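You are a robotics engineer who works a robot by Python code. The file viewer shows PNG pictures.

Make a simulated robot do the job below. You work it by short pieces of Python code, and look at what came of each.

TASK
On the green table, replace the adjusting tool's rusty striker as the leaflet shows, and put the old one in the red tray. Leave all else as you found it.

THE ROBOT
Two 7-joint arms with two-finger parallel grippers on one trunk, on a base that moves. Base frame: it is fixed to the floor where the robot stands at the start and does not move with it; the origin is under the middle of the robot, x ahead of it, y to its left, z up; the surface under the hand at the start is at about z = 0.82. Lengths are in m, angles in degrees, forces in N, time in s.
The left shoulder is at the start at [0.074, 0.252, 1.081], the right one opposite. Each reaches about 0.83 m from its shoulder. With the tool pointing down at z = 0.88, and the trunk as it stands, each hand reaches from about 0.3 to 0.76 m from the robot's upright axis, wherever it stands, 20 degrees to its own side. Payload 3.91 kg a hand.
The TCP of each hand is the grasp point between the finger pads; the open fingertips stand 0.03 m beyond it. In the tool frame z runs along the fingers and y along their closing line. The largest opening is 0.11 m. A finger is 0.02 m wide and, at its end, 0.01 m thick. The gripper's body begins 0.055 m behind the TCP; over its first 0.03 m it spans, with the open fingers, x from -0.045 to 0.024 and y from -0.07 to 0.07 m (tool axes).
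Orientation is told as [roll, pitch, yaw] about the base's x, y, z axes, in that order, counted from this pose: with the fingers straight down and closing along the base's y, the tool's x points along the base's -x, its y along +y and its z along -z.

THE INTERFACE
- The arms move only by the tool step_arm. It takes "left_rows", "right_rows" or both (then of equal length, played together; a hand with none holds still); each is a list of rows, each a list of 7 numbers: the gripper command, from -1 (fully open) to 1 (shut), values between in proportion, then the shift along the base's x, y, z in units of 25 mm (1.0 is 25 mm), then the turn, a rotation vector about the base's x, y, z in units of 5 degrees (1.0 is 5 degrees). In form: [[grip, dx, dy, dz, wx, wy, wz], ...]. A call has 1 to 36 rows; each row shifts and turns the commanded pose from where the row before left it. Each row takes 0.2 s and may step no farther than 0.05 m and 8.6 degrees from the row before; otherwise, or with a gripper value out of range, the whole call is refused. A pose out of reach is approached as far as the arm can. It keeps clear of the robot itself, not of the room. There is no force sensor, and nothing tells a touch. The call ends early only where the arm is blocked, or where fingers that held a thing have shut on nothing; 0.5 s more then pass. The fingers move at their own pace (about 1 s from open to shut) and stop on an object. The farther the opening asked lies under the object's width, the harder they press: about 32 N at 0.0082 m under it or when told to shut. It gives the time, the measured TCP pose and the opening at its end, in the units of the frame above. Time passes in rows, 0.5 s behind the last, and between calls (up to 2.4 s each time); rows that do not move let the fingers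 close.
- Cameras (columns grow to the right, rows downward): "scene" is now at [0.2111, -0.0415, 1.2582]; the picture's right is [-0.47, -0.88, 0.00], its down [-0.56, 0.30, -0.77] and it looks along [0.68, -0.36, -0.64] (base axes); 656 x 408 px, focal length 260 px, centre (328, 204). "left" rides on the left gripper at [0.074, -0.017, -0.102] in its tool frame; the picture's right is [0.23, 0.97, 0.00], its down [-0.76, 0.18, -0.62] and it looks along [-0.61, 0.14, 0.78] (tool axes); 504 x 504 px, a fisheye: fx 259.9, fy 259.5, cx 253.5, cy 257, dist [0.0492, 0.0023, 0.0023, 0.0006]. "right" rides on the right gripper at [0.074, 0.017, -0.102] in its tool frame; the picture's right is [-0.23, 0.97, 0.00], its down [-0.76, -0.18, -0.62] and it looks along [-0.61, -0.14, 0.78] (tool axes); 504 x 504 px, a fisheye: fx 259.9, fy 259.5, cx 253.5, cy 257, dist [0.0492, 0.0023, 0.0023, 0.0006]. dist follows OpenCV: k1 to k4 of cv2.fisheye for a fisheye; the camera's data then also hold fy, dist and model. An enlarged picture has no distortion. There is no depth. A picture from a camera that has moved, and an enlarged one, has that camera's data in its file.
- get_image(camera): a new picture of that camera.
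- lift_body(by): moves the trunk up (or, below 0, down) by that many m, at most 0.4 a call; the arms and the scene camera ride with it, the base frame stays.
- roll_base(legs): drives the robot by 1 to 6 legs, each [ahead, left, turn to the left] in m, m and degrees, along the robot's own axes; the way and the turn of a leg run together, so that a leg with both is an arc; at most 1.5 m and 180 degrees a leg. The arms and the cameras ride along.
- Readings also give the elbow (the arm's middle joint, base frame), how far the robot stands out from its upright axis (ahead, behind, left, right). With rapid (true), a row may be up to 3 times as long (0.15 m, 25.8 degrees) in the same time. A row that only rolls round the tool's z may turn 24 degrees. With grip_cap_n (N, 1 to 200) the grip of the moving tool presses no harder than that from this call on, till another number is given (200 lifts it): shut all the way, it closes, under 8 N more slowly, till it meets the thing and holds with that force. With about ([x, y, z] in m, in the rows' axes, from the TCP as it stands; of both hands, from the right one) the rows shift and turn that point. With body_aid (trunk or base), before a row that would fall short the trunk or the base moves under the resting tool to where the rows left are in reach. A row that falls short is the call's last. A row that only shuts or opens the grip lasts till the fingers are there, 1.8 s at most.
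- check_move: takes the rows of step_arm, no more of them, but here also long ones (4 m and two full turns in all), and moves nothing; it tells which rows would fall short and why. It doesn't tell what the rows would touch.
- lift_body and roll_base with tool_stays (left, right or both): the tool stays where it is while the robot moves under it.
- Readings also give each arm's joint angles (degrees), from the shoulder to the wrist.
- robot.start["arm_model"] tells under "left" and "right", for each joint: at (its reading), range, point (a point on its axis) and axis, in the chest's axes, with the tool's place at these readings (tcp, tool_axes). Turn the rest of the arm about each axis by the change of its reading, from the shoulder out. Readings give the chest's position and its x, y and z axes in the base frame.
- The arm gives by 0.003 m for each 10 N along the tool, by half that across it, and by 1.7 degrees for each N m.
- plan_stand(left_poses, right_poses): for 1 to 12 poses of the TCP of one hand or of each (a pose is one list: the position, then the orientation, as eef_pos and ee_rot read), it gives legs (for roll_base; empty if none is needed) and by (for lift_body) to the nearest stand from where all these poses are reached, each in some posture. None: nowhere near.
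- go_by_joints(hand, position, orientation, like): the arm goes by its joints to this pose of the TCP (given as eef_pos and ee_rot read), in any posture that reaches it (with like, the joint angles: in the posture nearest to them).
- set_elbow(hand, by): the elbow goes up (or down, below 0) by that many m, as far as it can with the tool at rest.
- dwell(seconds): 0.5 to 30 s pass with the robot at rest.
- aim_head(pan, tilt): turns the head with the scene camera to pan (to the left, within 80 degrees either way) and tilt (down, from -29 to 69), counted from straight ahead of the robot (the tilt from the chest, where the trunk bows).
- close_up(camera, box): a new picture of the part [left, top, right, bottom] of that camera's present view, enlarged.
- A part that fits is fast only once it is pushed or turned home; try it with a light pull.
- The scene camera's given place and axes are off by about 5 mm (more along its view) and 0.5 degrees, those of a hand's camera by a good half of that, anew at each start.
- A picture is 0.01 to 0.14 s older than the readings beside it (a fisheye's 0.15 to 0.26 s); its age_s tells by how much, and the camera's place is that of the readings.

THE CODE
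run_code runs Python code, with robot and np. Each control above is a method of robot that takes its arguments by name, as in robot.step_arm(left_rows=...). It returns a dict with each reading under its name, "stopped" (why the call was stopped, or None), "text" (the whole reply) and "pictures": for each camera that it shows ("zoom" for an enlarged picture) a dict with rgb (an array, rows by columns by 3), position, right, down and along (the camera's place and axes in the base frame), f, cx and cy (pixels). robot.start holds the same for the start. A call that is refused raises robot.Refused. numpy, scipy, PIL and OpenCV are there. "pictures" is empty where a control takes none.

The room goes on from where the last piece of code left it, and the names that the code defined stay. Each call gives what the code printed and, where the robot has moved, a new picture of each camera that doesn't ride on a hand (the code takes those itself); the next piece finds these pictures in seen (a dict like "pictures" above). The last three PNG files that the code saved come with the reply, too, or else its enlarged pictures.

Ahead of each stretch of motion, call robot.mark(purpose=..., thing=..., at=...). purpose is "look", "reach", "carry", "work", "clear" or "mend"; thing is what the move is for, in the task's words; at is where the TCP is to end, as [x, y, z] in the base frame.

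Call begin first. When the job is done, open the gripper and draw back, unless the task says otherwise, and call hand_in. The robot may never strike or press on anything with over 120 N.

Request:
begin()

```text
The code runs in /workdir/runs/start0.
time: 0.0
left_eef_pos: [0.4767, -0.0524, 1.0779]
left_ee_rot: [0.1, 0.0, 0.0]
left_width: 0.1099
left_joint angles: [135.7, 1.1, -75.6, 77.1, -78.5, 107.1, -100.4]
left_elbow: [0.3959, 0.2295, 1.1724]
right_eef_pos: [0.3591, -0.3463, 1.0286]
right_ee_rot: [-0.1, 0.0, 0.0]
right_width: 0.1103
right_joint angles: [24.5, 117.8, 21.8, 129.1, 120.1, -83.0, 44.2]
right_elbow: [0.1223, -0.5429, 1.2422]
trunk travel left (down, up): [-0.344, 0.17]
robot x, y, heading: [0.0003, 0.0001, 0.1]
stands out: [0.521, 0.308, 0.313, 0.622]
chest position: [0.0571, -0.0008, 1.0916]
chest axes: [[0.8563, 0.0, -0.5165], [0.0, 1.0, 0.0], [0.5165, 0.0, 0.8563]]
head pan, tilt: [-28.1, 39.5]
at 0 s; pictures: scene
```

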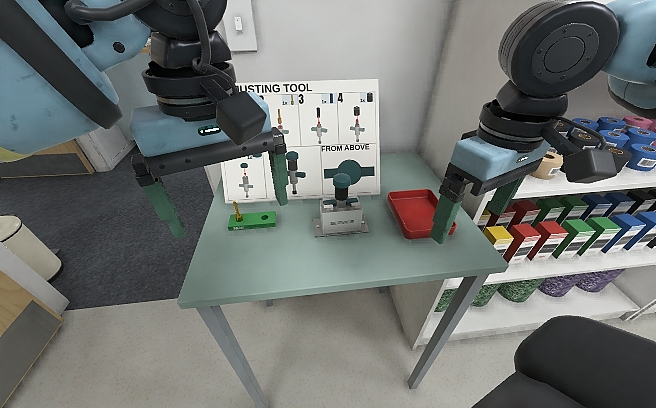

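```python
from PIL import Image
def save(p,name,scale=1):
    im=Image.fromarray(p['rgb'])
    if scale!=1: im=im.resize((int(im.width*scale),int(im.height*scale)),Image.LANCZOS)
    im.save(name)
z=robot.close_up(camera='scene',box=[215,70,395,210]); print(z['text'], z['pictures']['zoom']['rgb'].shape)
z=robot.close_up(camera='scene',box=[300,160,380,250]); print(z['text'])
z=robot.close_up(camera='scene',box=[215,185,295,245]); print(z['text'])
print(robot.start.keys()); print(robot.start['arm_model'])
```

```text
2.91 times; it has an f, cx and cy of its own (408, 656, 3)
4.53 times; it has an f, cx and cy of its own
6.80 times; it has an f, cx and cy of its own
dict_keys(['stopped', 'text', 'time', 'left_eef_pos', 'left_ee_rot', 'left_width', 'left_joint angles', 'left_elbow', 'right_eef_pos', 'right_ee_rot', 'right_width', 'right_joint angles', 'right_elbow', 'trunk travel left (down, up)', 'robot x, y, heading', 'stands out', 'chest position', 'chest axes', 'head pan, tilt', 'pictures', 'arm_model'])
{'left': {'at': [135.66, 1.1, -75.65, 77.11, -78.51, 107.13, -100.41], 'range': [[-66.0, 170.0], [-23.0, 147.0], [-147.0, 147.0], [2.0, 144.0], [-164.0, 164.0], [-115.0, 115.0], [-172.0, 172.0]], 'point': [[0.02, 0.182, 0.0], [0.02, 0.252, 0.0], [0.0898, 0.2539, 0.0714], [0.2477, 0.2293, 0.2436], [0.2688, 0.144, 0.2968], [0.2679, -0.0524, 0.3681], [0.2963, -0.0523, 0.321]], 'axis': [[0.0, -1.0, 0.0], [-0.7151, 0.0, 0.699], [-0.6988, -0.0192, -0.715], [0.6962, -0.2478, -0.6738], [0.0042, 0.9399, -0.3414], [0.8422, 0.1808, 0.508], [-0.5165, 0.0, 0.8563]], 'slides': [False, False, False, False, False, False, False], 'tcp': [0.366, -0.0523, 0.2054], 'tool_axes': [[-0.8563, 0.0, -0.5165], [0.0, 1.0, 0.0], [0.5165, 0.0, -0.8563]]}, 'right': {'at': [24.46, 117.79, 21.81, 129.08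, 120.07, -82.97, 44.2], 'range': [[-66.0, 170.0], [-23.0, 147.0], [-147.0, 147.0], [2.0, 144.0], [-164.0, 164.0], [-115.0, 115.0], [-172.0, 172.0]], 'point': [[0.02, -0.182, 0.0], [0.02, -0.252, 0.0], [0.0007, -0.3403, 0.0424], [-0.023, -0.5412, 0.1618], [0.052, -0.4905, 0.2104], [0.1924, -0.3459, 0.2654], [0.2208, -0.3459, 0.2183]], 'axis': [[0.0, -1.0, 0.0], [-0.9103, 0.0, -0.414], [-0.193, -0.8846, 0.4245], [-0.6782, 0.4329, 0.5938], [0.6721, 0.6922, 0.2629], [0.597, -0.7166, 0.3605], [0.517, 0.0, -0.856]], 'slides': [False, False, False, False, False, False, False], 'tcp': [0.2906, -0.3459, 0.1027], 'tool_axes': [[-0.856, -0.0004, -0.517], [-0.0004, 1.0, -0.0002], [0.517, 0.0, -0.856]]}}
at 0 s; pictures: 002_zoom.png, 003_zoom.png, 004_zoom.png
```

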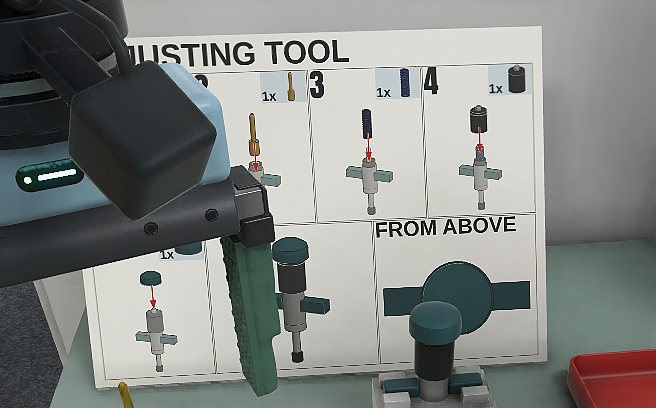

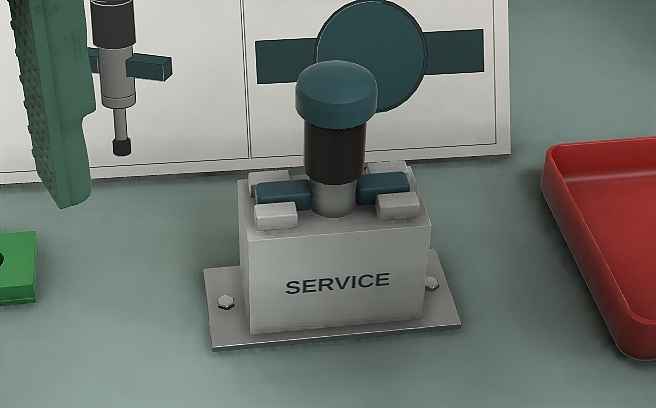

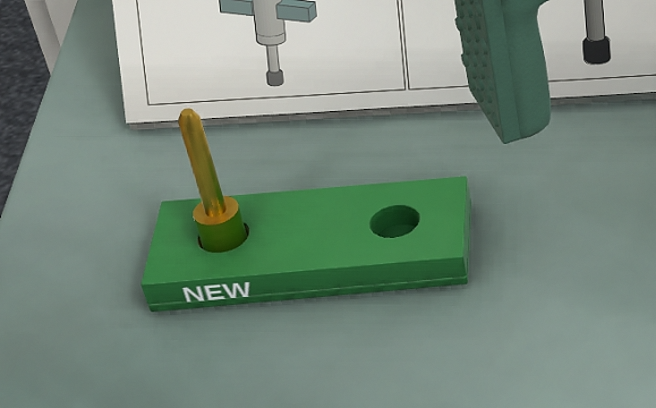

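```python
l=robot.get_image(camera='left'); r=robot.get_image(camera='right')
save(l['pictures']['left'],'l.png',2); save(r['pictures']['right'],'r.png',2)
s=robot.get_image(camera='scene'); save(s['pictures']['scene'],'s.png',2)
for p in (l['pictures']['left'],r['pictures']['right'],s['pictures']['scene']):
    print({k:v for k,v in p.items() if k!='rgb'})
L0=l['pictures']['left'];R0=r['pictures']['right'];S0=s['pictures']['scene']
```

```text
{'position': array([ 0.4033, -0.0694,  1.1795]), 'right': array([-2.264e-01,  9.740e-01,  5.000e-04]), 'down': array([0.7627, 0.177 , 0.622 ]), 'along': array([ 0.6058,  0.1412, -0.783 ]), 'f': 259.9, 'cx': 253.5, 'cy': 257.0, 'fy': 259.5, 'dist': array([0.0492, 0.0023, 0.0023, 0.0006]), 'model': 'fisheye', 'age_s': 0.188}
{'position': array([ 0.2853, -0.328 ,  1.1321]), 'right': array([0.2263, 0.974 , 0.001 ]), 'down': array([ 0.7609, -0.1774,  0.6242]), 'along': array([ 0.6082, -0.1404, -0.7814]), 'f': 259.9, 'cx': 253.5, 'cy': 257.0, 'fy': 259.5, 'dist': array([0.0492, 0.0023, 0.0023, 0.0006]), 'model': 'fisheye', 'age_s': 0.196}
{'position': array([ 0.2111, -0.0415,  1.2582]), 'right': array([-0.4717, -0.8817,  0.    ]), 'down': array([-0.5613,  0.3003, -0.7712]), 'along': array([ 0.68  , -0.3638, -0.6366]), 'f': 259.7, 'cx': 328.0, 'cy': 204.0, 'age_s': 0.089}
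at 0 s; pictures: l.png, r.png, s.png
```

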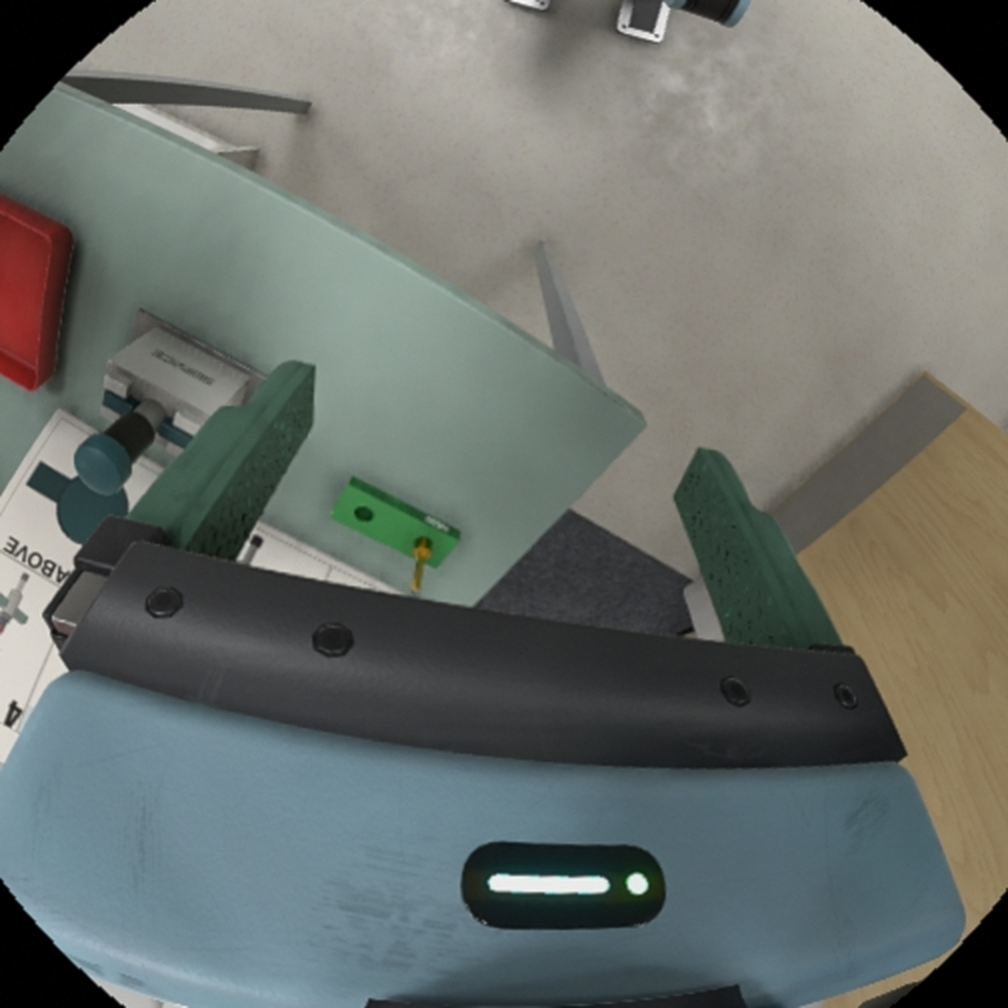

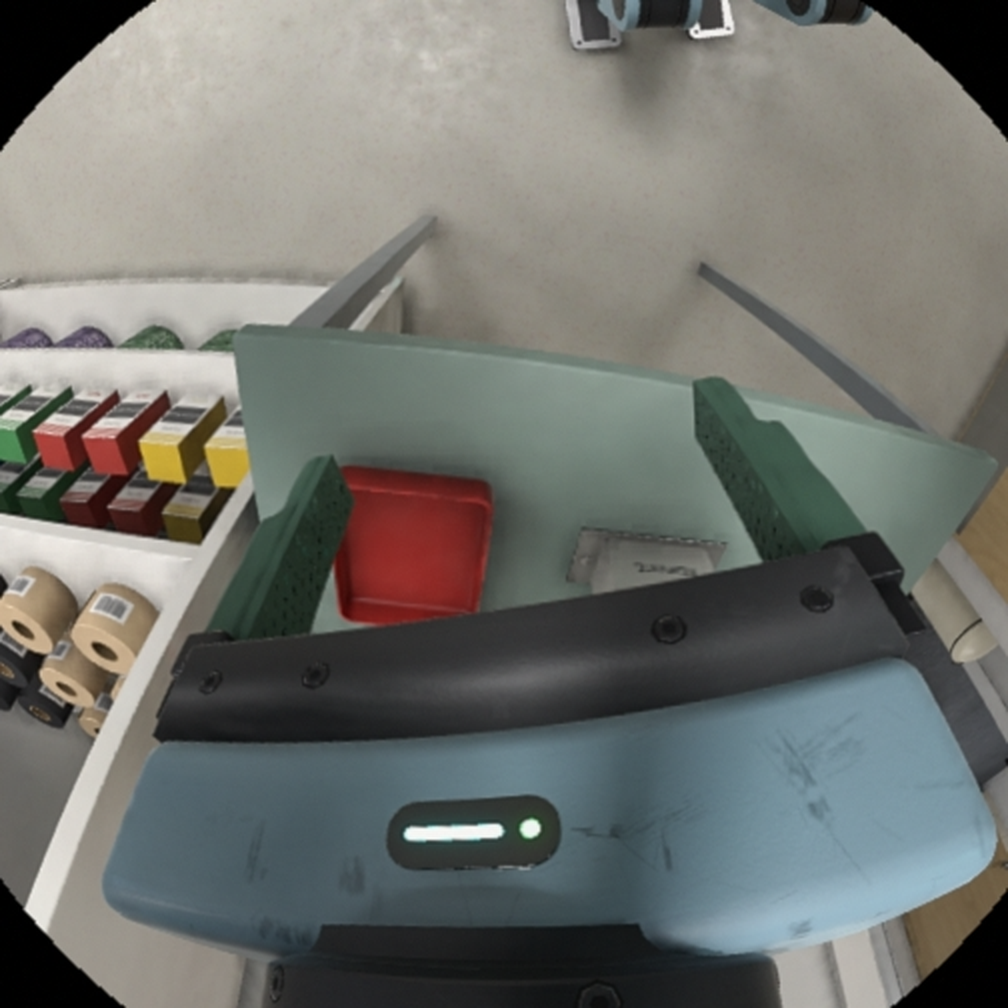

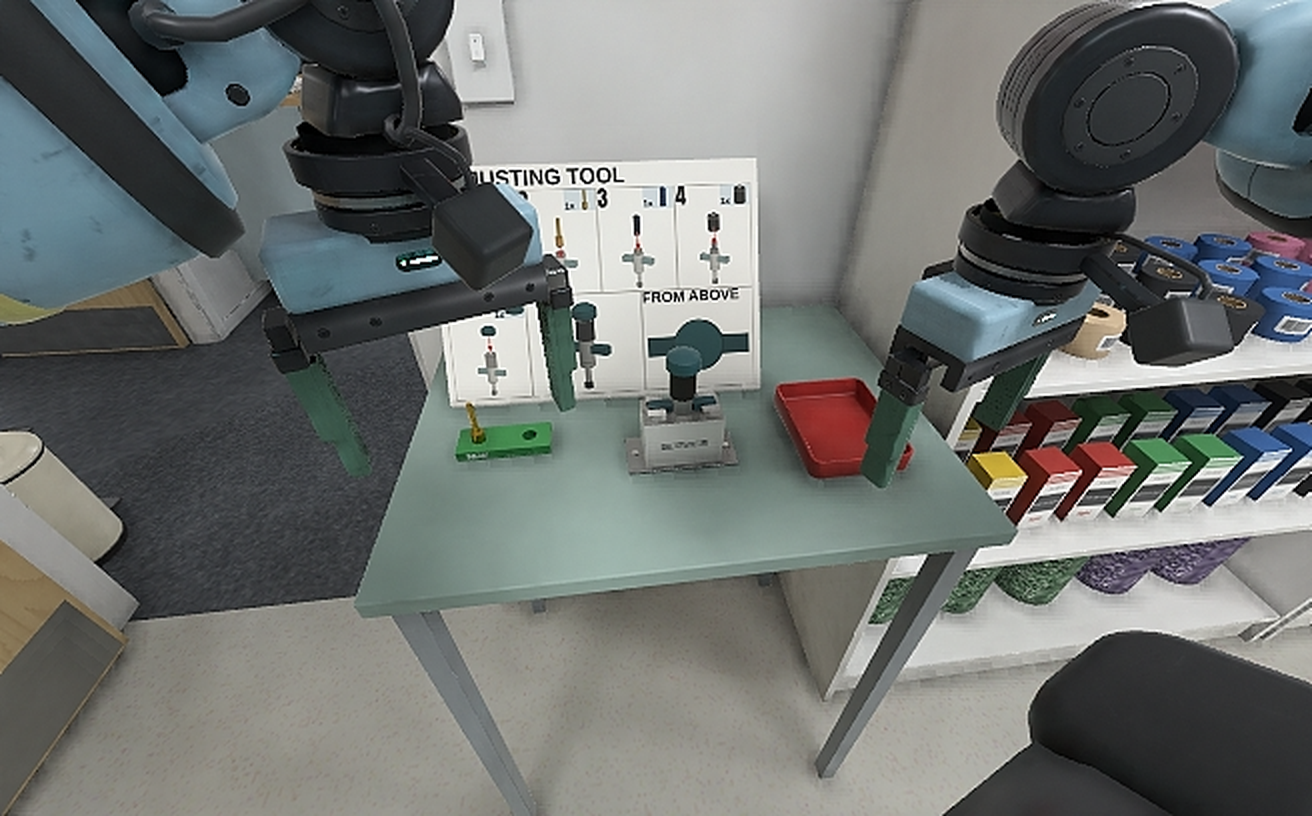

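```python
def zoom(cam,box,name=None):
    z=robot.close_up(camera=cam,box=[float(b) for b in box])['pictures']['zoom']
    if name: save(z,name,2)
    return z
zoom('scene',[270,88,345,145],'a.png')
zoom('scene',[315,88,390,145],'b.png')
zoom('scene',[220,140,320,205],'c.png')
```

```text
at 0 s; pictures: a.png, b.png, c.png
```

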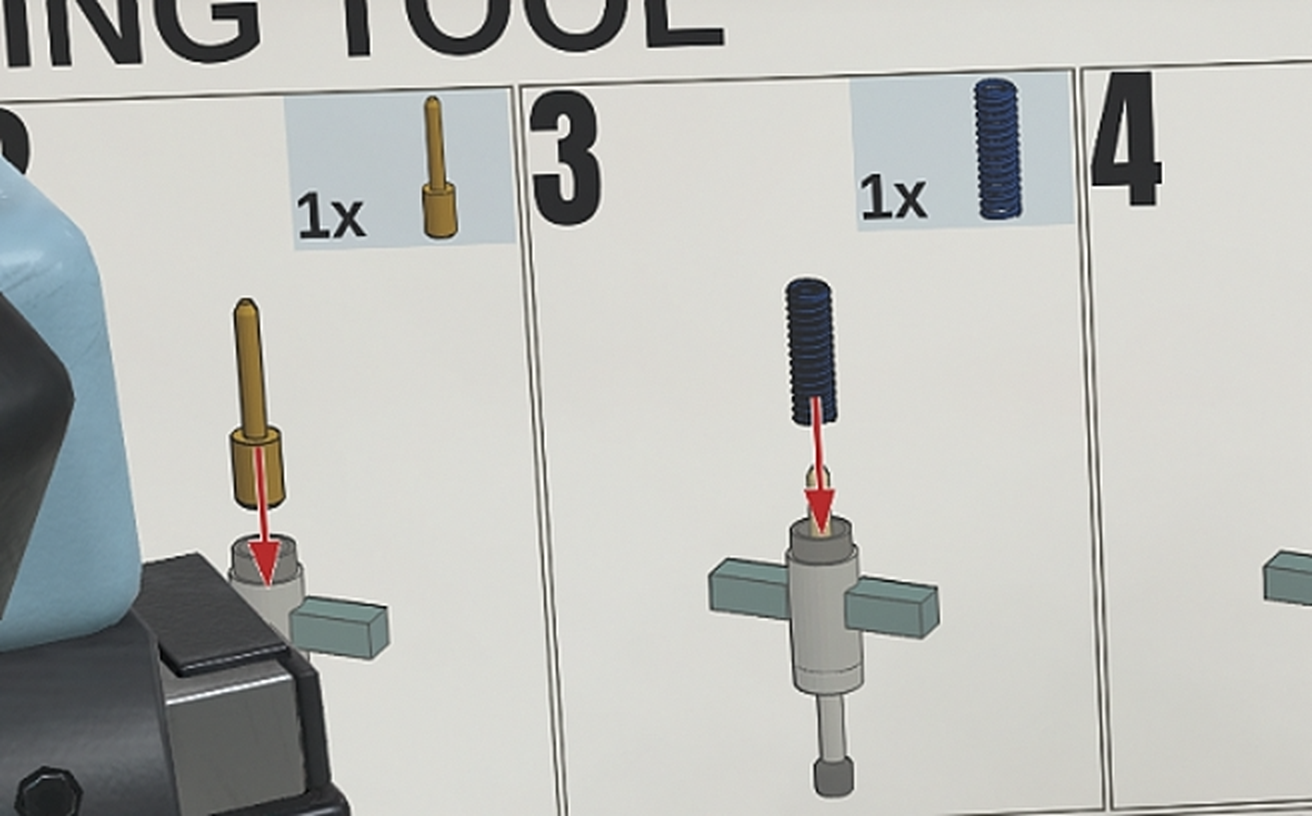

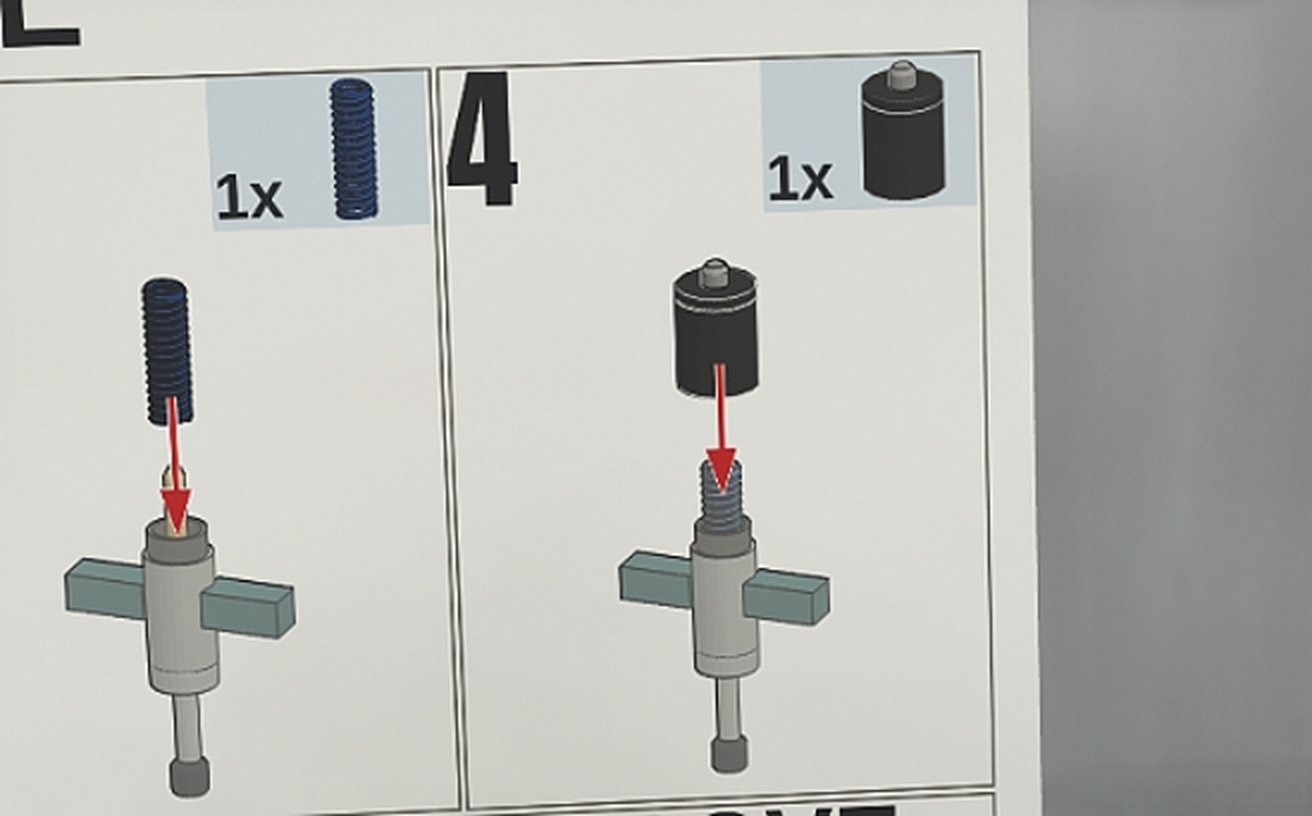

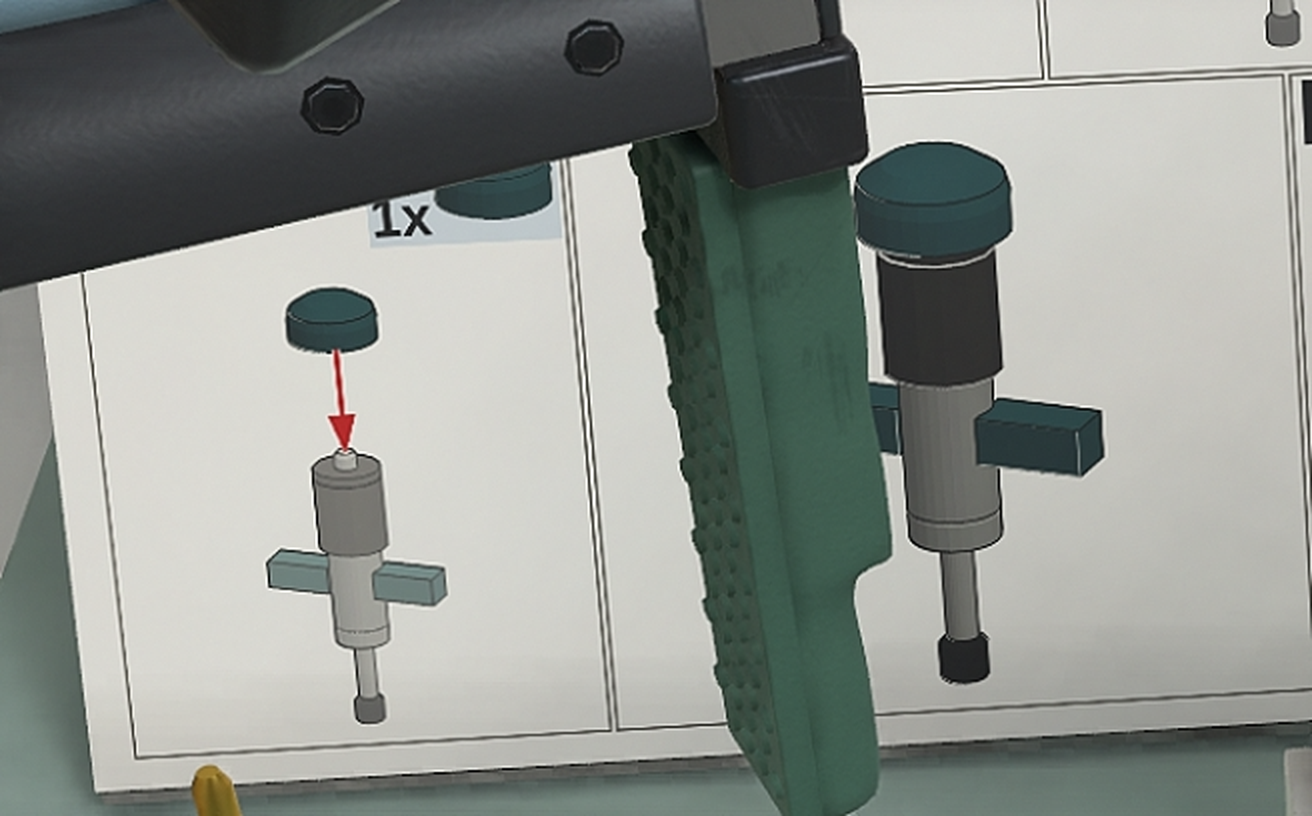

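```python
import cv2
from scipy.spatial.transform import Rotation as Rot
def ray(p,u,v):
    if p.get('model')=='fisheye':
        K=np.array([[p['f'],0,p['cx']],[0,p['fy'],p['cy']],[0,0,1.]])
        x,y=cv2.fisheye.undistortPoints(np.array([[[u,v]]],float),K,np.array(p['dist']))[0,0]
    else:
        x=(u-p['cx'])/p['f']; y=(v-p['cy'])/p.get('fy',p['f'])
    d=x*np.array(p['right'])+y*np.array(p['down'])+np.array(p['along'])
    return np.array(p['position']),d/np.linalg.norm(d)
def onz(p,u,v,z):
    o,d=ray(p,u,v); return o+d*(z-o[2])/d[2]
def proj(p,X):
    X=np.array(X,float)-p['position']
    c=np.array([X@p['right'],X@p['down'],X@p['along']])
    if p.get('model')=='fisheye':
        r=np.hypot(c[0],c[1]); th=np.arctan2(r,c[2]); k=p['dist']
        td=th*(1+k[0]*th**2+k[1]*th**4+k[2]*th**6+k[3]*th**8)
        return np.array([p['cx']+p['f']*td*c[0]/r,p['cy']+p['fy']*td*c[1]/r])
    return np.array([p['cx']+p['f']*c[0]/c[2],p['cy']+p.get('fy',p['f'])*c[1]/c[2]])
def tri(*obs):
    A=np.zeros((3,3));b=np.zeros(3);rs=[]
    for p,u,v in obs:
        o,d=ray(p,u,v);M=np.eye(3)-np.outer(d,d);A+=M;b+=M@o;rs.append((o,M))
    X=np.linalg.solve(A,b)
    return X,[float(np.linalg.norm(M@(X-o))) for o,M in rs]
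np.set_printoptions(precision=4,suppress=True)
ZS1=zoom('scene',[290,168,398,240],'a.png')
ZL1=zoom('left',[20,145,140,265],'b.png')
ZL2=zoom('left',[155,220,245,310],'c.png')
for z in (ZS1,ZL1,ZL2): print({k:v for k,v in z.items() if k!='rgb'},z['rgb'].shape)
```

```text
{'position': array([ 0.2111, -0.0415,  1.2582]), 'right': array([-0.4717, -0.8817,  0.    ]), 'down': array([-0.5613,  0.3003, -0.7712]), 'along': array([ 0.68  , -0.3638, -0.6366]), 'f': 1471.9, 'cx': 237.3, 'cy': 204.0, 'age_s': 0.089} (408, 656, 3)
{'position': array([ 0.4033, -0.0694,  1.1795]), 'right': array([-0.2264,  0.974 ,  0.0005]), 'down': array([0.7627, 0.177 , 0.622 ]), 'along': array([ 0.6058,  0.1412, -0.783 ]), 'f': 629.7, 'cx': 794.6, 'cy': 430.1, 'age_s': 0.188} (504, 504, 3)
{'position': array([ 0.4033, -0.0694,  1.1795]), 'right': array([-0.2264,  0.974 ,  0.0005]), 'down': array([0.7627, 0.177 , 0.622 ]), 'along': array([ 0.6058,  0.1412, -0.783 ]), 'f': 1370.9, 'cx': 548.4, 'cy': 206.2, 'age_s': 0.188} (504, 504, 3)
at 0 s; pictures: a.png, b.png, c.png
```

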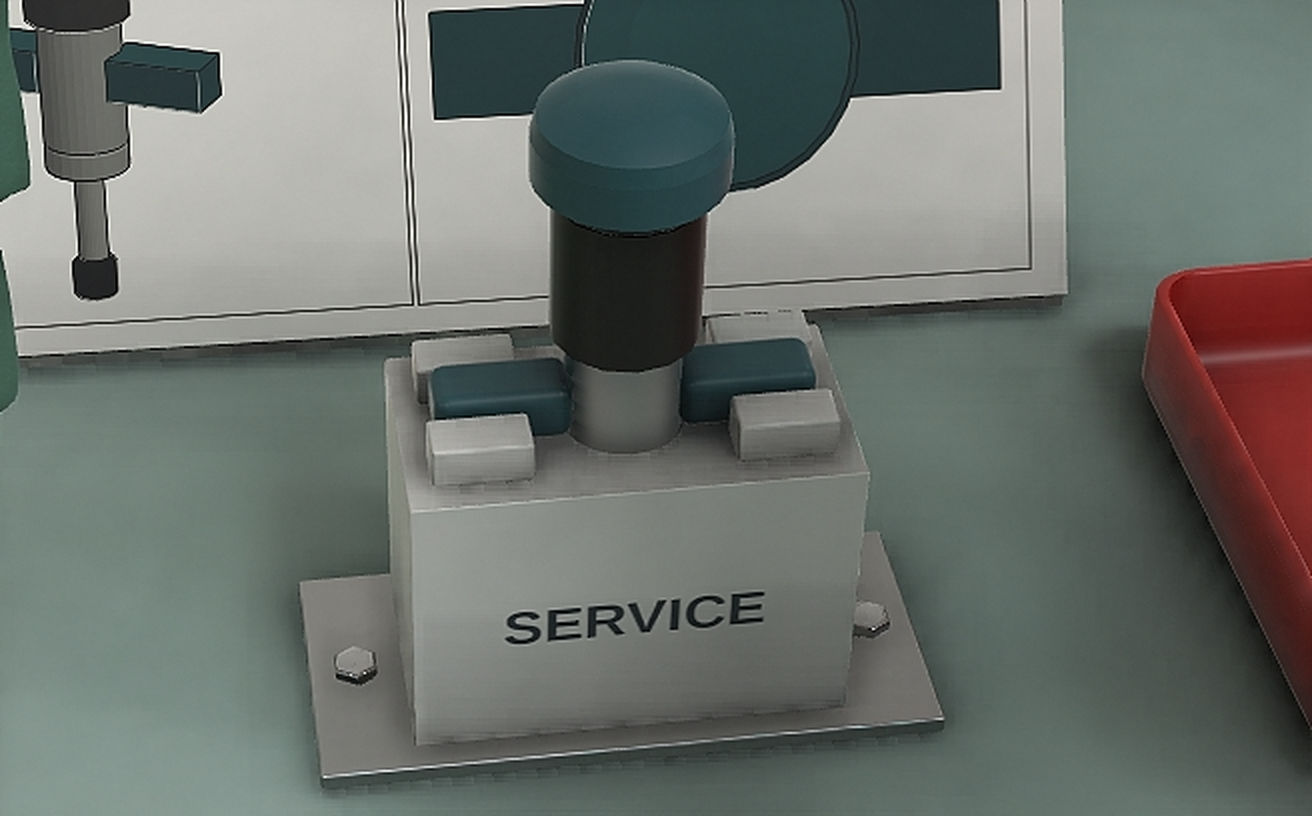

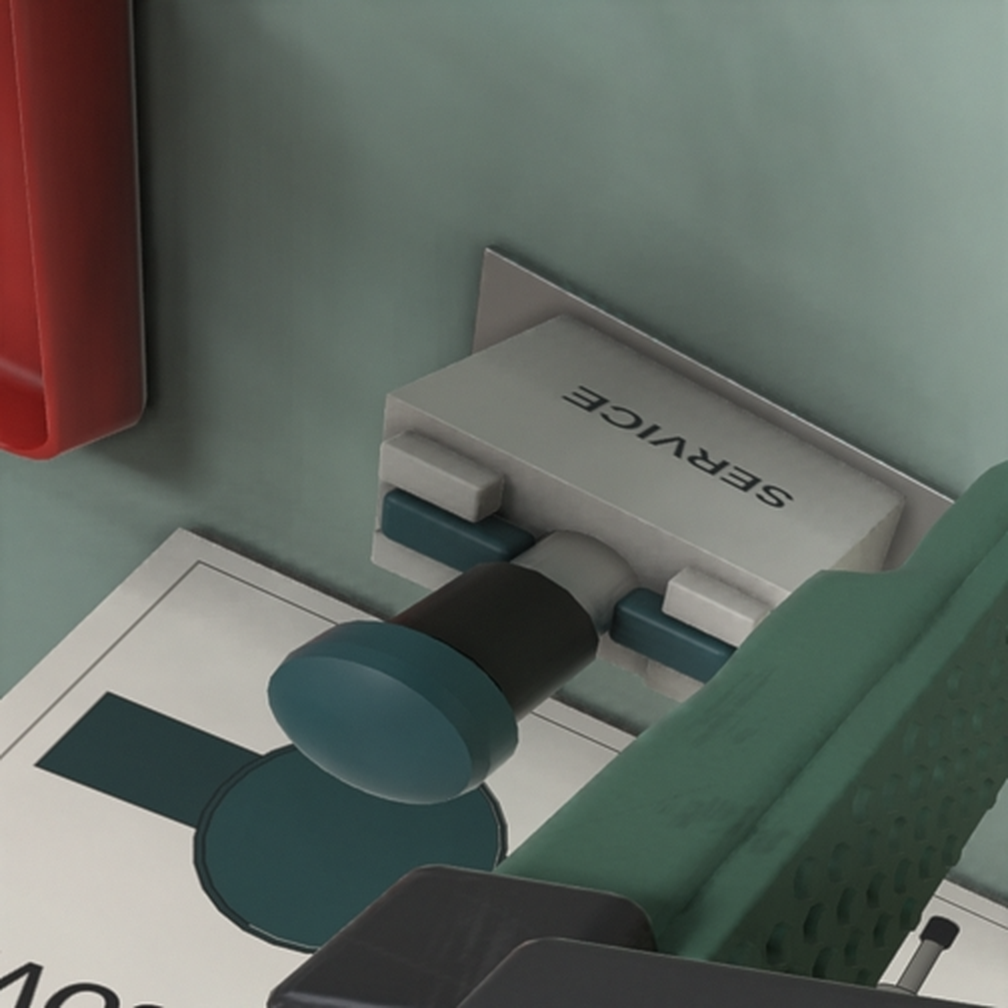

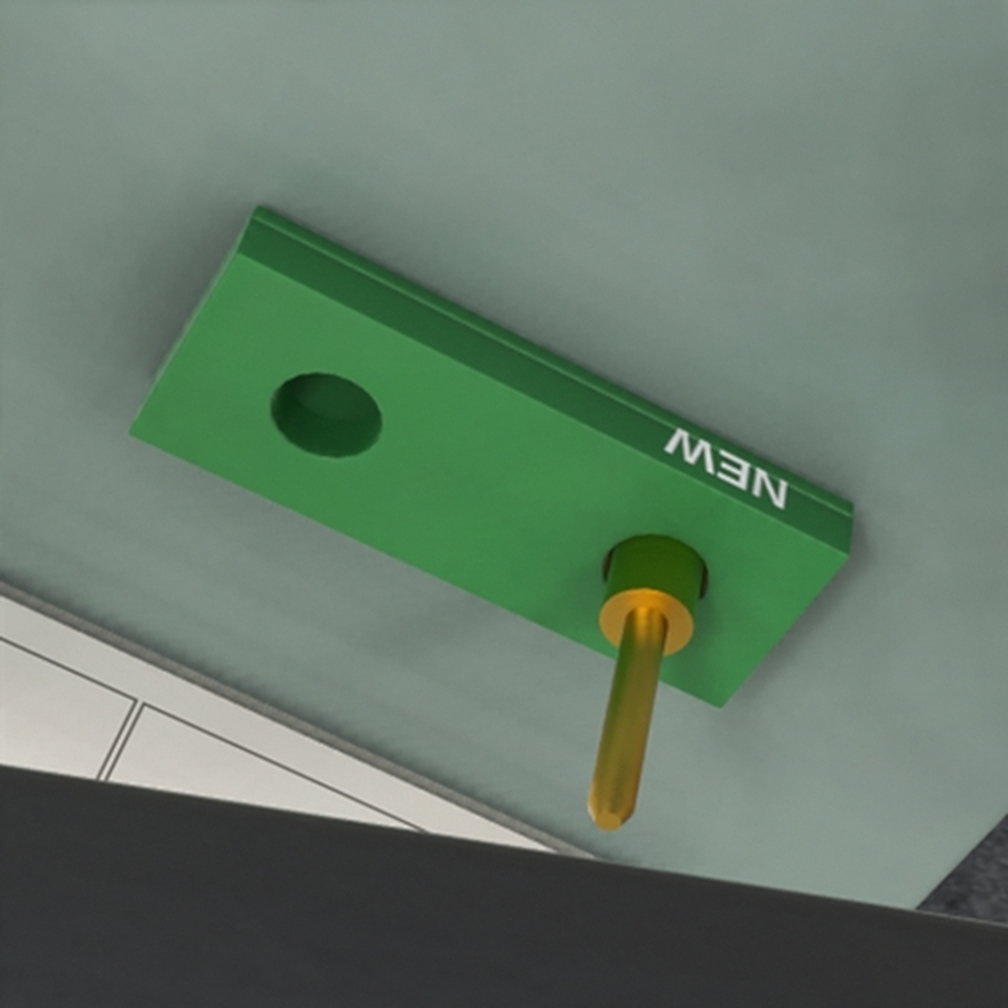

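```python
ZS2=zoom('scene',[200,180,308,248],'a.png')
ZR1=zoom('right',[275,220,375,320],'b.png')
ZS3=zoom('scene',[370,175,478,245],'c.png')
```

```text
at 0 s; pictures: a.png, b.png, c.png
```

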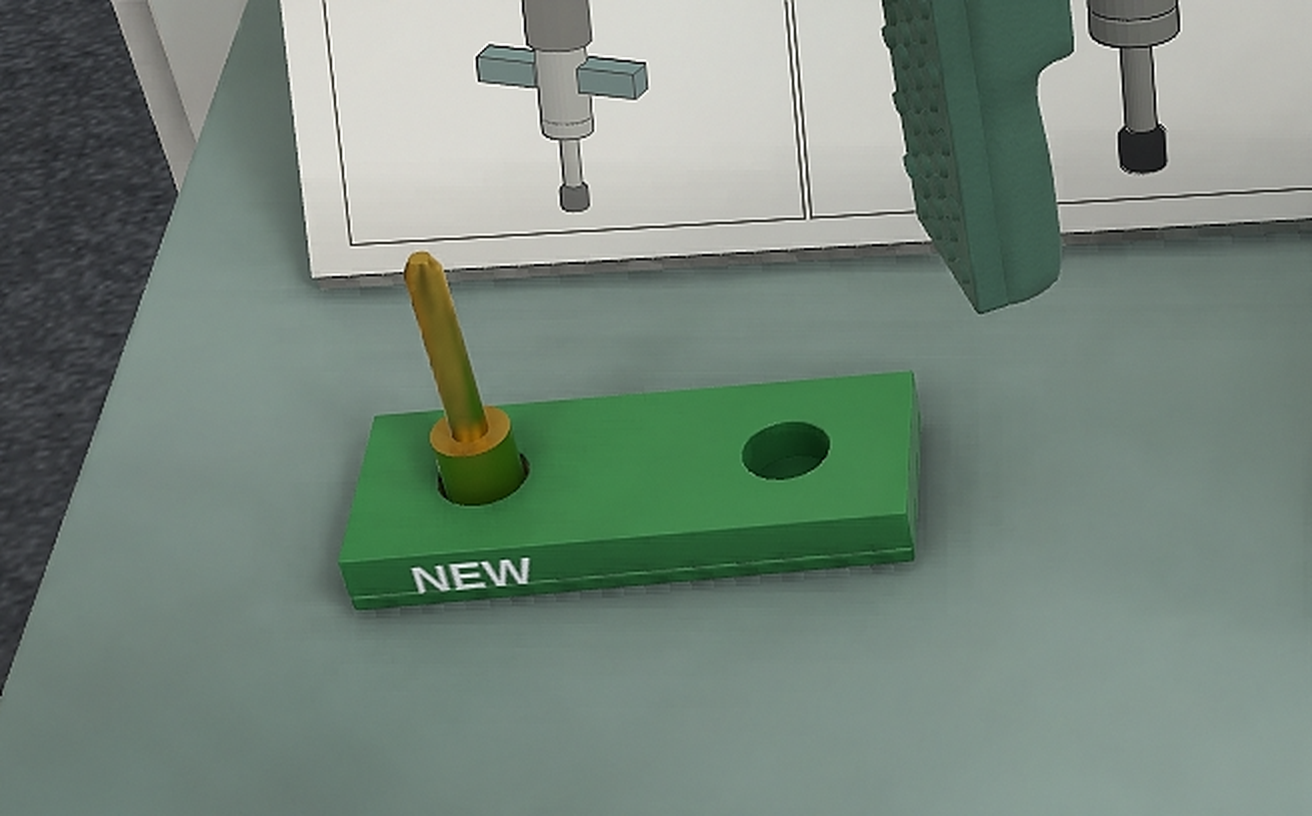

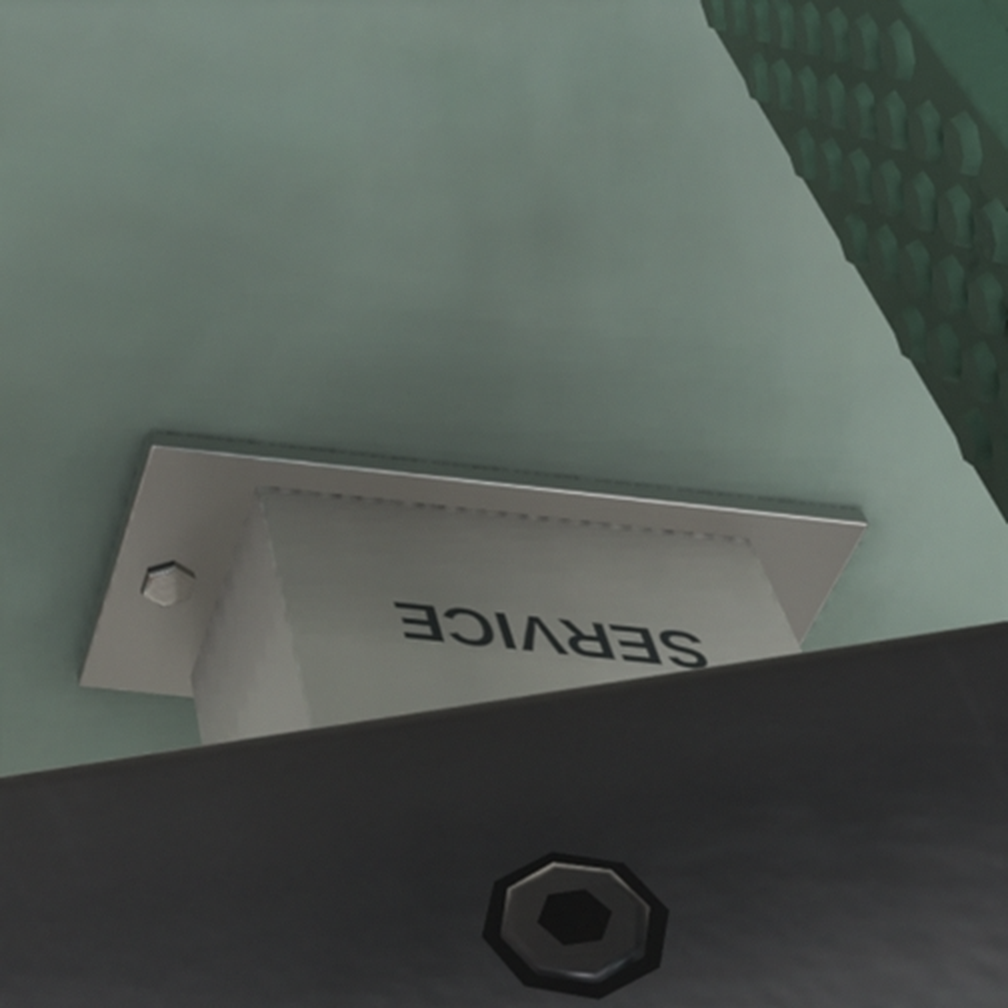

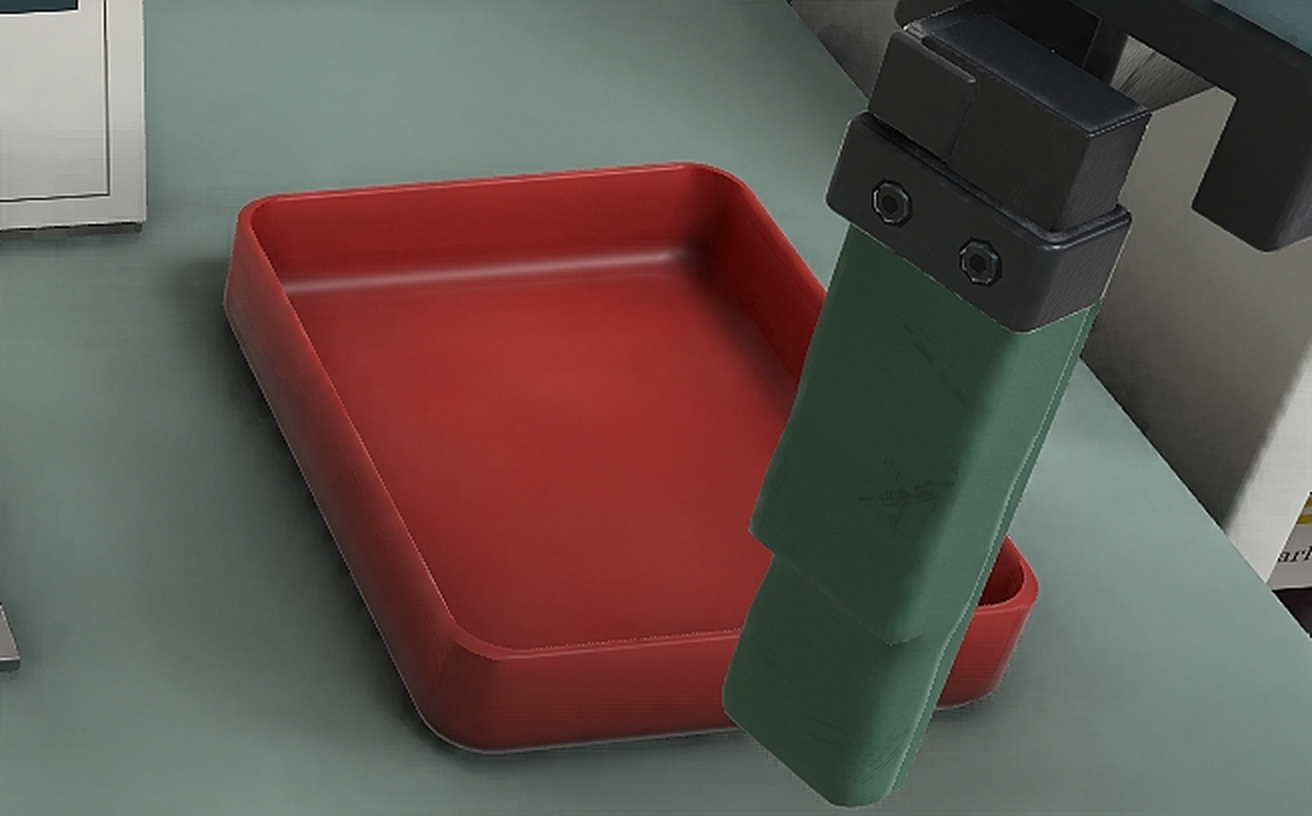

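```python
def T(*obs): # coords in 2x images
    X,e=tri(*[(p,u/2-0.25,v/2-0.25) for p,u,v in obs]); return X,np.round(e,4)
def Z(p,u,v,z): return onz(p,u/2-.25,v/2-.25,z)
print('plate FR',T((ZS1,943,719),(ZL1,487,248),(ZR1,152,446)))
print('plate FR L+R',T((ZL1,487,248),(ZR1,152,446)))
print('plate FL',T((ZS1,322,778),(ZR1,866,524)))
print('jig bottom FR',T((ZS1,845,704),(ZL1,562,316),(ZR1,258,488)))
print('jig bottom FL',T((ZS1,417,745),(ZL1,905,497),(ZR1,750,540)))
print('jig top FR',T((ZS1,869,473),(ZL1,387,395)))
print('lug top FR',T((ZS1,840,421),(ZL1,381,445)))
print('pad top',T((ZS1,632,110),(ZL1,378,728)))
print('block top FL',T((ZS2,341,563),(ZL2,850,556)))
print('block top FR',T((ZS2,908,514),(ZL2,237,254)))
print('block top BR',T((ZS2,913,372),(ZL2,131,433)))
print('block top BL',T((ZS2,375,416),(ZL2,721,708)))
print('block bottom FL',T((ZS2,355,610),(ZL2,852,504)))
print('hole',T((ZS2,786,450),(ZL2,327,415)))
print('striker tip',T((ZS2,420,257),(ZL2,609,822)))
print('striker shoulder',T((ZS2,470,431),(ZL2,646,622)))
print('leaflet BR',T((ZS1,1067,294),(ZL1,180,529)))
for n,(u,v) in dict(FL=(356,602),FR=(1016,533),BR=(833,305)).items(): print('table',n,Z(S0,u,v,0.82))
print('leaf BL',Z(ZS2,312,280,0.823))
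for u,v in ((240,200),(720,160),(460,660),(1050,600)): print('tray',Z(ZS3,u,v,0.845))
```

```text
plate FR (array([ 0.5444, -0.3281,  0.8274]), array([0.0047, 0.0006, 0.0052]))
plate FR L+R (array([ 0.5448, -0.3279,  0.8309]), array([0.0028, 0.0028]))
plate FL (array([ 0.5941, -0.2099,  0.823 ]), array([0.0052, 0.0052]))
jig bottom FR (array([ 0.5569, -0.3122,  0.8287]), array([0.0051, 0.0005, 0.0049]))
jig bottom FL (array([ 0.5902, -0.2303,  0.8261]), array([0.0051, 0.0004, 0.0052]))
jig top FR (array([ 0.5603, -0.3171,  0.8826]), array([0.0021, 0.0021]))
lug top FR (array([ 0.5686, -0.3151,  0.8908]), array([0.0023, 0.0023]))
pad top (array([ 0.5971, -0.2814,  0.9567]), array([0.0014, 0.0014]))
block top FL (array([ 0.7376, -0.0387,  0.8023]), array([0.0008, 0.0008]))
block top FR (array([ 0.6918, -0.1482,  0.8059]), array([0.0008, 0.0008]))
block top BR (array([ 0.735 , -0.1646,  0.8056]), array([0.0011, 0.0011]))
block top BL (array([ 0.7876, -0.0555,  0.7965]), array([0.0003, 0.0003]))
block bottom FL (array([ 0.7371, -0.0389,  0.7887]), array([0.0002, 0.0002]))
hole (array([ 0.7236, -0.1318,  0.8053]), array([0.0008, 0.0008]))
striker tip (array([ 0.7614, -0.0725,  0.8541]), array([0.0004, 0.0004]))
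striker shoulder (array([ 0.7536, -0.0722,  0.8121]), array([0., 0.]))
leaflet BR (array([ 0.6497, -0.4417,  0.8222]), array([0.0023, 0.0023]))
table FL [0.5639 0.081  0.82  ]
table FR [ 0.3279 -0.5227  0.82  ]
table BR [ 0.7842 -0.6978  0.82  ]
leaf BL [ 0.8065 -0.0525  0.823 ]
tray [ 0.6208 -0.4415  0.845 ]
tray [ 0.5808 -0.5489  0.845 ]
tray [ 0.4852 -0.3869  0.845 ]
tray [ 0.4437 -0.4988  0.845 ]
at 0 s; pictures: none, as the robot has not moved
```

```python
def vline(*obs):
    A=[];b=[]
    for p,u,v in obs:
        o,d=ray(p,u/2-.25,v/2-.25); nn=np.array([-d[1],d[0]]);nn/=np.linalg.norm(nn);A.append(nn);b.append(nn@o[:2])
    return np.linalg.lstsq(np.array(A),np.array(b),rcond=None)[0]
th=np.radians(-21.5); n=np.array([np.cos(th),np.sin(th),0]); t=np.array([-np.sin(th),np.cos(th),0])
nt=lambda X:(round(X[0]*n[0]+X[1]*n[1],4),round(X[0]*t[0]+X[1]*t[1],4))
e=vline((S0,960,420),(R0,130,680)); print('shelf edge',e,nt(e))
for nm,(u,v) in dict(FR=(238,335),FL=(998,460)).items(): print('R table',nm,Z(R0,u,v,.82),nt(Z(R0,u,v,.82)))
print('L table FL',Z(L0,645,425,.82),nt(Z(L0,645,425,.82)), nt(Z(L0,60,92,.82)))
print('legs',nt(Z(R0,433,218,0)),nt(Z(R0,702,266,0)))
print('robot base parts',Z(R0,595,45,0.05),Z(R0,712,35,0.05))
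for p,a in ((ZS2,[(786,450),(484,473)]),(ZL2,[(327,415),(656,572)])):
    for u,v in a: X=Z(p,u,v,.834); print(X,nt(X))
# leaflet top: assume same t as bottom corner
o,d=ray(S0,757/2,158/2); tb=nt([0.6497,-0.4417])[1]; s=(tb-o@t)/(d@t); X=o+s*d; print('leaf top',X,nt(X),nt([0.6497,-0.4417]))
print(robot.plan_stand(left_poses=[[0.595,-0.281,0.94,0,0,-21],[0.595,-0.281,1.05,0,0,-21],[0.72,-0.07,0.88,0,0,-21]],right_poses=[[0.595,-0.281,0.94,0,0,-21],[0.53,-0.47,0.88,0,0,-21],[0.72,-0.07,0.88,0,0,-21],[0.72,-0.07,1.0,0,0,-21]])['text'])
```

```text
shelf edge [ 0.4586 -0.5924] (np.float64(0.6438), np.float64(-0.3831))
R table FR [ 0.3401 -0.5228  0.82  ] (np.float64(0.508), np.float64(-0.3618))
R table FL [0.5688 0.0775 0.82  ] (np.float64(0.5008), np.float64(0.2806))
L table FL [0.5678 0.0815 0.82  ] (np.float64(0.4984), np.float64(0.2839)) (np.float64(0.4995), np.float64(-0.2361))
legs (np.float64(0.5301), np.float64(-0.3327)) (np.float64(0.5299), np.float64(0.2514))
robot base parts [ 0.1061 -0.1232  0.05  ] [0.1092 0.1012 0.05  ]
[ 0.6912 -0.1253  0.834 ] (np.float64(0.689), np.float64(0.1367))
[ 0.713  -0.0701  0.834 ] (np.float64(0.6891), np.float64(0.1961))
[ 0.6991 -0.1278  0.834 ] (np.float64(0.6973), np.float64(0.1373))
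[ 0.7208 -0.0718  0.834 ] (np.float64(0.697), np.float64(0.1973))
leaf top [ 0.7824 -0.4939  1.0816] (np.float64(0.909), np.float64(-0.1728)) (np.float64(0.7664), np.float64(-0.1728))
legs: [[0.225, -0.15, 0.0]]
by: 0.1
at 0 s; pictures: scene
```

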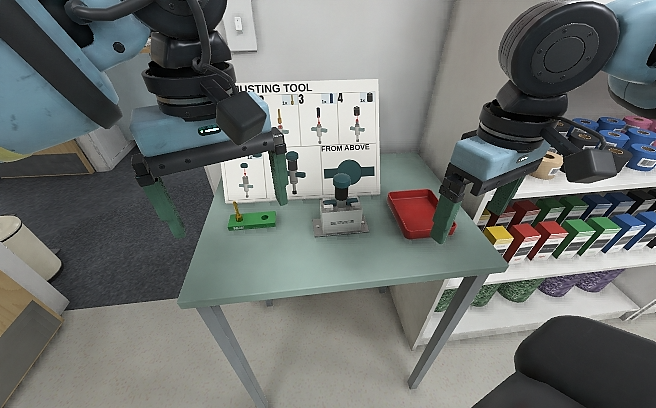

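```python
from scipy.optimize import least_squares, minimize
AM=robot.start['arm_model']
def fk(h,q):
    m=AM[h];R=np.eye(3);p=np.zeros(3);pts=[]
    for i in range(7):
        a=np.array(m['axis'][i]);a/=np.linalg.norm(a);c=np.array(m['point'][i])
        pts.append(R@c+p)
        Ri=Rot.from_rotvec(a*np.radians(q[i]-m['at'][i])).as_matrix()
        p=p+R@(c-Ri@c);R=R@Ri
    return R@np.array(m['tcp'])+p,R@np.array(m['tool_axes']).T,pts
RD=np.diag([-1.,1,-1])
def Rtool(rpy): return Rot.from_euler('xyz',rpy,degrees=True).as_matrix()@RD
C0=np.array(robot.start['chest position']);CA=np.array(robot.start['chest axes']).T
def ik(h,P,yaw,q0=None,C=C0,A=CA):
    m=AM[h];rg=np.array(m['range']);Pt=A.T@(np.array(P)-C);Rt=A.T@Rtool([0,0,yaw])
    q0=np.array(m['at']) if q0 is None else q0
    def f(q):
        p,R,_=fk(h,q);mar=np.minimum(q-rg[:,0],rg[:,1]-q)
        return np.r_[(p-Pt)*1000,Rot.from_matrix(R@Rt.T).as_rotvec()*300,0.02*np.maximum(0,30-mar)]
    s=least_squares(f,q0,bounds=(rg[:,0],rg[:,1]));p,R,pts=fk(h,s.x)
    return s.x,np.linalg.norm(p-Pt),np.minimum(s.x-rg[:,0],rg[:,1]-s.x).min(),A@pts[3]+C
for bn,bt in ((0.18,0.06),(0.21,0.06),(0.21,0.09),(0.24,0.08)):
    print('stand',bn,bt)
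    for h,nm,P in (('left','tool lo',(0.657,-0.043,0.94)),('left','tool hi',(0.657,-0.043,1.02)),('right','tool lo',(0.657,-0.043,0.93)),('right','tool hi',(0.657,-0.043,1.02)),('right','new lo',(0.693,0.197,0.885)),('right','new hi',(0.693,0.197,0.95)),('right','tray',(0.66,-0.24,0.88)),('right','park',(0.56,-0.13,0.86)),('left','park',(0.57,0.15,0.85))):
        q,e,mar,el=ik(h,[P[0]-bn,P[1]-bt,P[2]],0)
        print('  ',h,nm,np.round(q),round(e,4),round(mar),np.round(el,2))
```

```text
stand 0.18 0.06
   left tool lo [133.  -5. -96.  77. -77.  86. -99.] 0.0 18 [0.4  0.19 1.14]
   left tool hi [ 143.   -5.  -96.   73.  -67.   89. -103.] 0.0 18 [0.38 0.19 1.2 ]
   right tool lo [-53. 147.  90. 109.  95. -90.  76.] 0.0115 0 [ 0.37 -0.41  1.11]
   right tool hi [-41. 147.  90. 106. 107. -93.  74.] 0.0162 0 [ 0.36 -0.41  1.17]
   right new lo [-61. 147.  90. 114.  85. -69.  81.] 0.1875 0 [ 0.37 -0.41  1.07]
   right new hi [-53. 147.  90. 114.  94. -70.  81.] 0.1872 0 [ 0.37 -0.41  1.11]
   right tray [-38. 123.  61. 112.  97. -76.  52.] 0.0 24 [ 0.27 -0.52  1.14]
   right park [-41. 133.  64. 132.  90. -72.  83.] 0.0 12 [ 0.31 -0.48  1.14]
   left park [119.  31. -96. 123. -95.  85. -87.] 0.0 21 [0.37 0.4  1.07]
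stand 0.21 0.06
   left tool lo [133.  -3. -95.  84. -78.  86. -94.] 0.0 20 [0.4  0.2  1.15]
   left tool hi [143.  -4. -94.  80. -67.  89. -97.] 0.0 19 [0.38 0.2  1.2 ]
   right tool lo [-53. 147.  90. 114.  96. -90.  81.] 0.0052 0 [ 0.37 -0.41  1.11]
   right tool hi [-40. 147.  90. 111. 109. -93.  78.] 0.0092 0 [ 0.35 -0.41  1.18]
   right new lo [-62. 147.  90. 117.  85. -69.  84.] 0.1822 0 [ 0.37 -0.41  1.07]
   right new hi [-52. 147.  90. 117.  95. -70.  84.] 0.182 0 [ 0.37 -0.41  1.12]
   right tray [-37. 120.  61. 119.  95. -77.  55.] 0.0 25 [ 0.25 -0.53  1.14]
   right park [-41. 132.  64. 138.  88. -73.  88.] 0.0 6 [ 0.31 -0.48  1.14]
   left park [120.  31. -97. 129. -96.  85. -82.] 0.0 15 [0.37 0.4  1.07]
stand 0.21 0.09
   left tool lo [133.  -9. -95.  77. -77.  86. -95.] 0.0 14 [0.39 0.17 1.14]
   left tool hi [143.  -9. -94.  73. -67.  89. -98.] 0.0 14 [0.37 0.17 1.2 ]
   right tool lo [-41. 144.  76. 115. 102. -81.  77.] 0.0 3 [ 0.35 -0.42  1.16]
   right tool hi [-33. 145.  82. 111. 112. -89.  74.] 0.0 2 [ 0.34 -0.42  1.2 ]
   right new lo [-61. 147.  90. 116.  86. -72.  83.] 0.1599 0 [ 0.37 -0.41  1.07]
   right new hi [-52. 147.  90. 116.  95. -72.  83.] 0.1599 0 [ 0.37 -0.41  1.12]
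   right tray [-31. 117.  54. 118.  96. -75.  50.] 0.0 26 [ 0.24 -0.54  1.15]
   right park [-39. 126.  61. 139.  88. -73.  83.] 0.0 5 [ 0.28 -0.51  1.14]
   left park [120.  25. -97. 126. -95.  85. -79.] 0.0 18 [0.39 0.37 1.07]
stand 0.24 0.08
   left tool lo [133.  -6. -94.  86. -78.  86. -89.] 0.0 17 [0.4  0.18 1.15]
   left tool hi [143.  -7. -92.  82. -67.  89. -92.] 0.0 16 [0.38 0.18 1.2 ]
   right tool lo [-41. 145.  77. 121. 101. -81.  83.] 0.0 2 [ 0.35 -0.42  1.16]
   right tool hi [-32. 145.  83. 116. 113. -88.  80.] 0.0 2 [ 0.33 -0.42  1.21]
   right new lo [-61. 147.  90. 120.  86. -71.  87.] 0.1631 0 [ 0.37 -0.41  1.07]
   right new hi [-51. 147.  90. 119.  96. -72.  87.] 0.163 0 [ 0.37 -0.41  1.12]
   right tray [-23. 117.  45. 124.  96. -72.  54.] 0.0 20 [ 0.22 -0.54  1.16]
   right park [-37. 128.  58. 144.  87. -71.  89.] 0.0032 0 [ 0.29 -0.5   1.15]
   left park [120.  26. -97. 132. -96.  85. -74.] 0.0 12 [0.39 0.37 1.07]
at 0 s; pictures: none, as the robot has not moved
```

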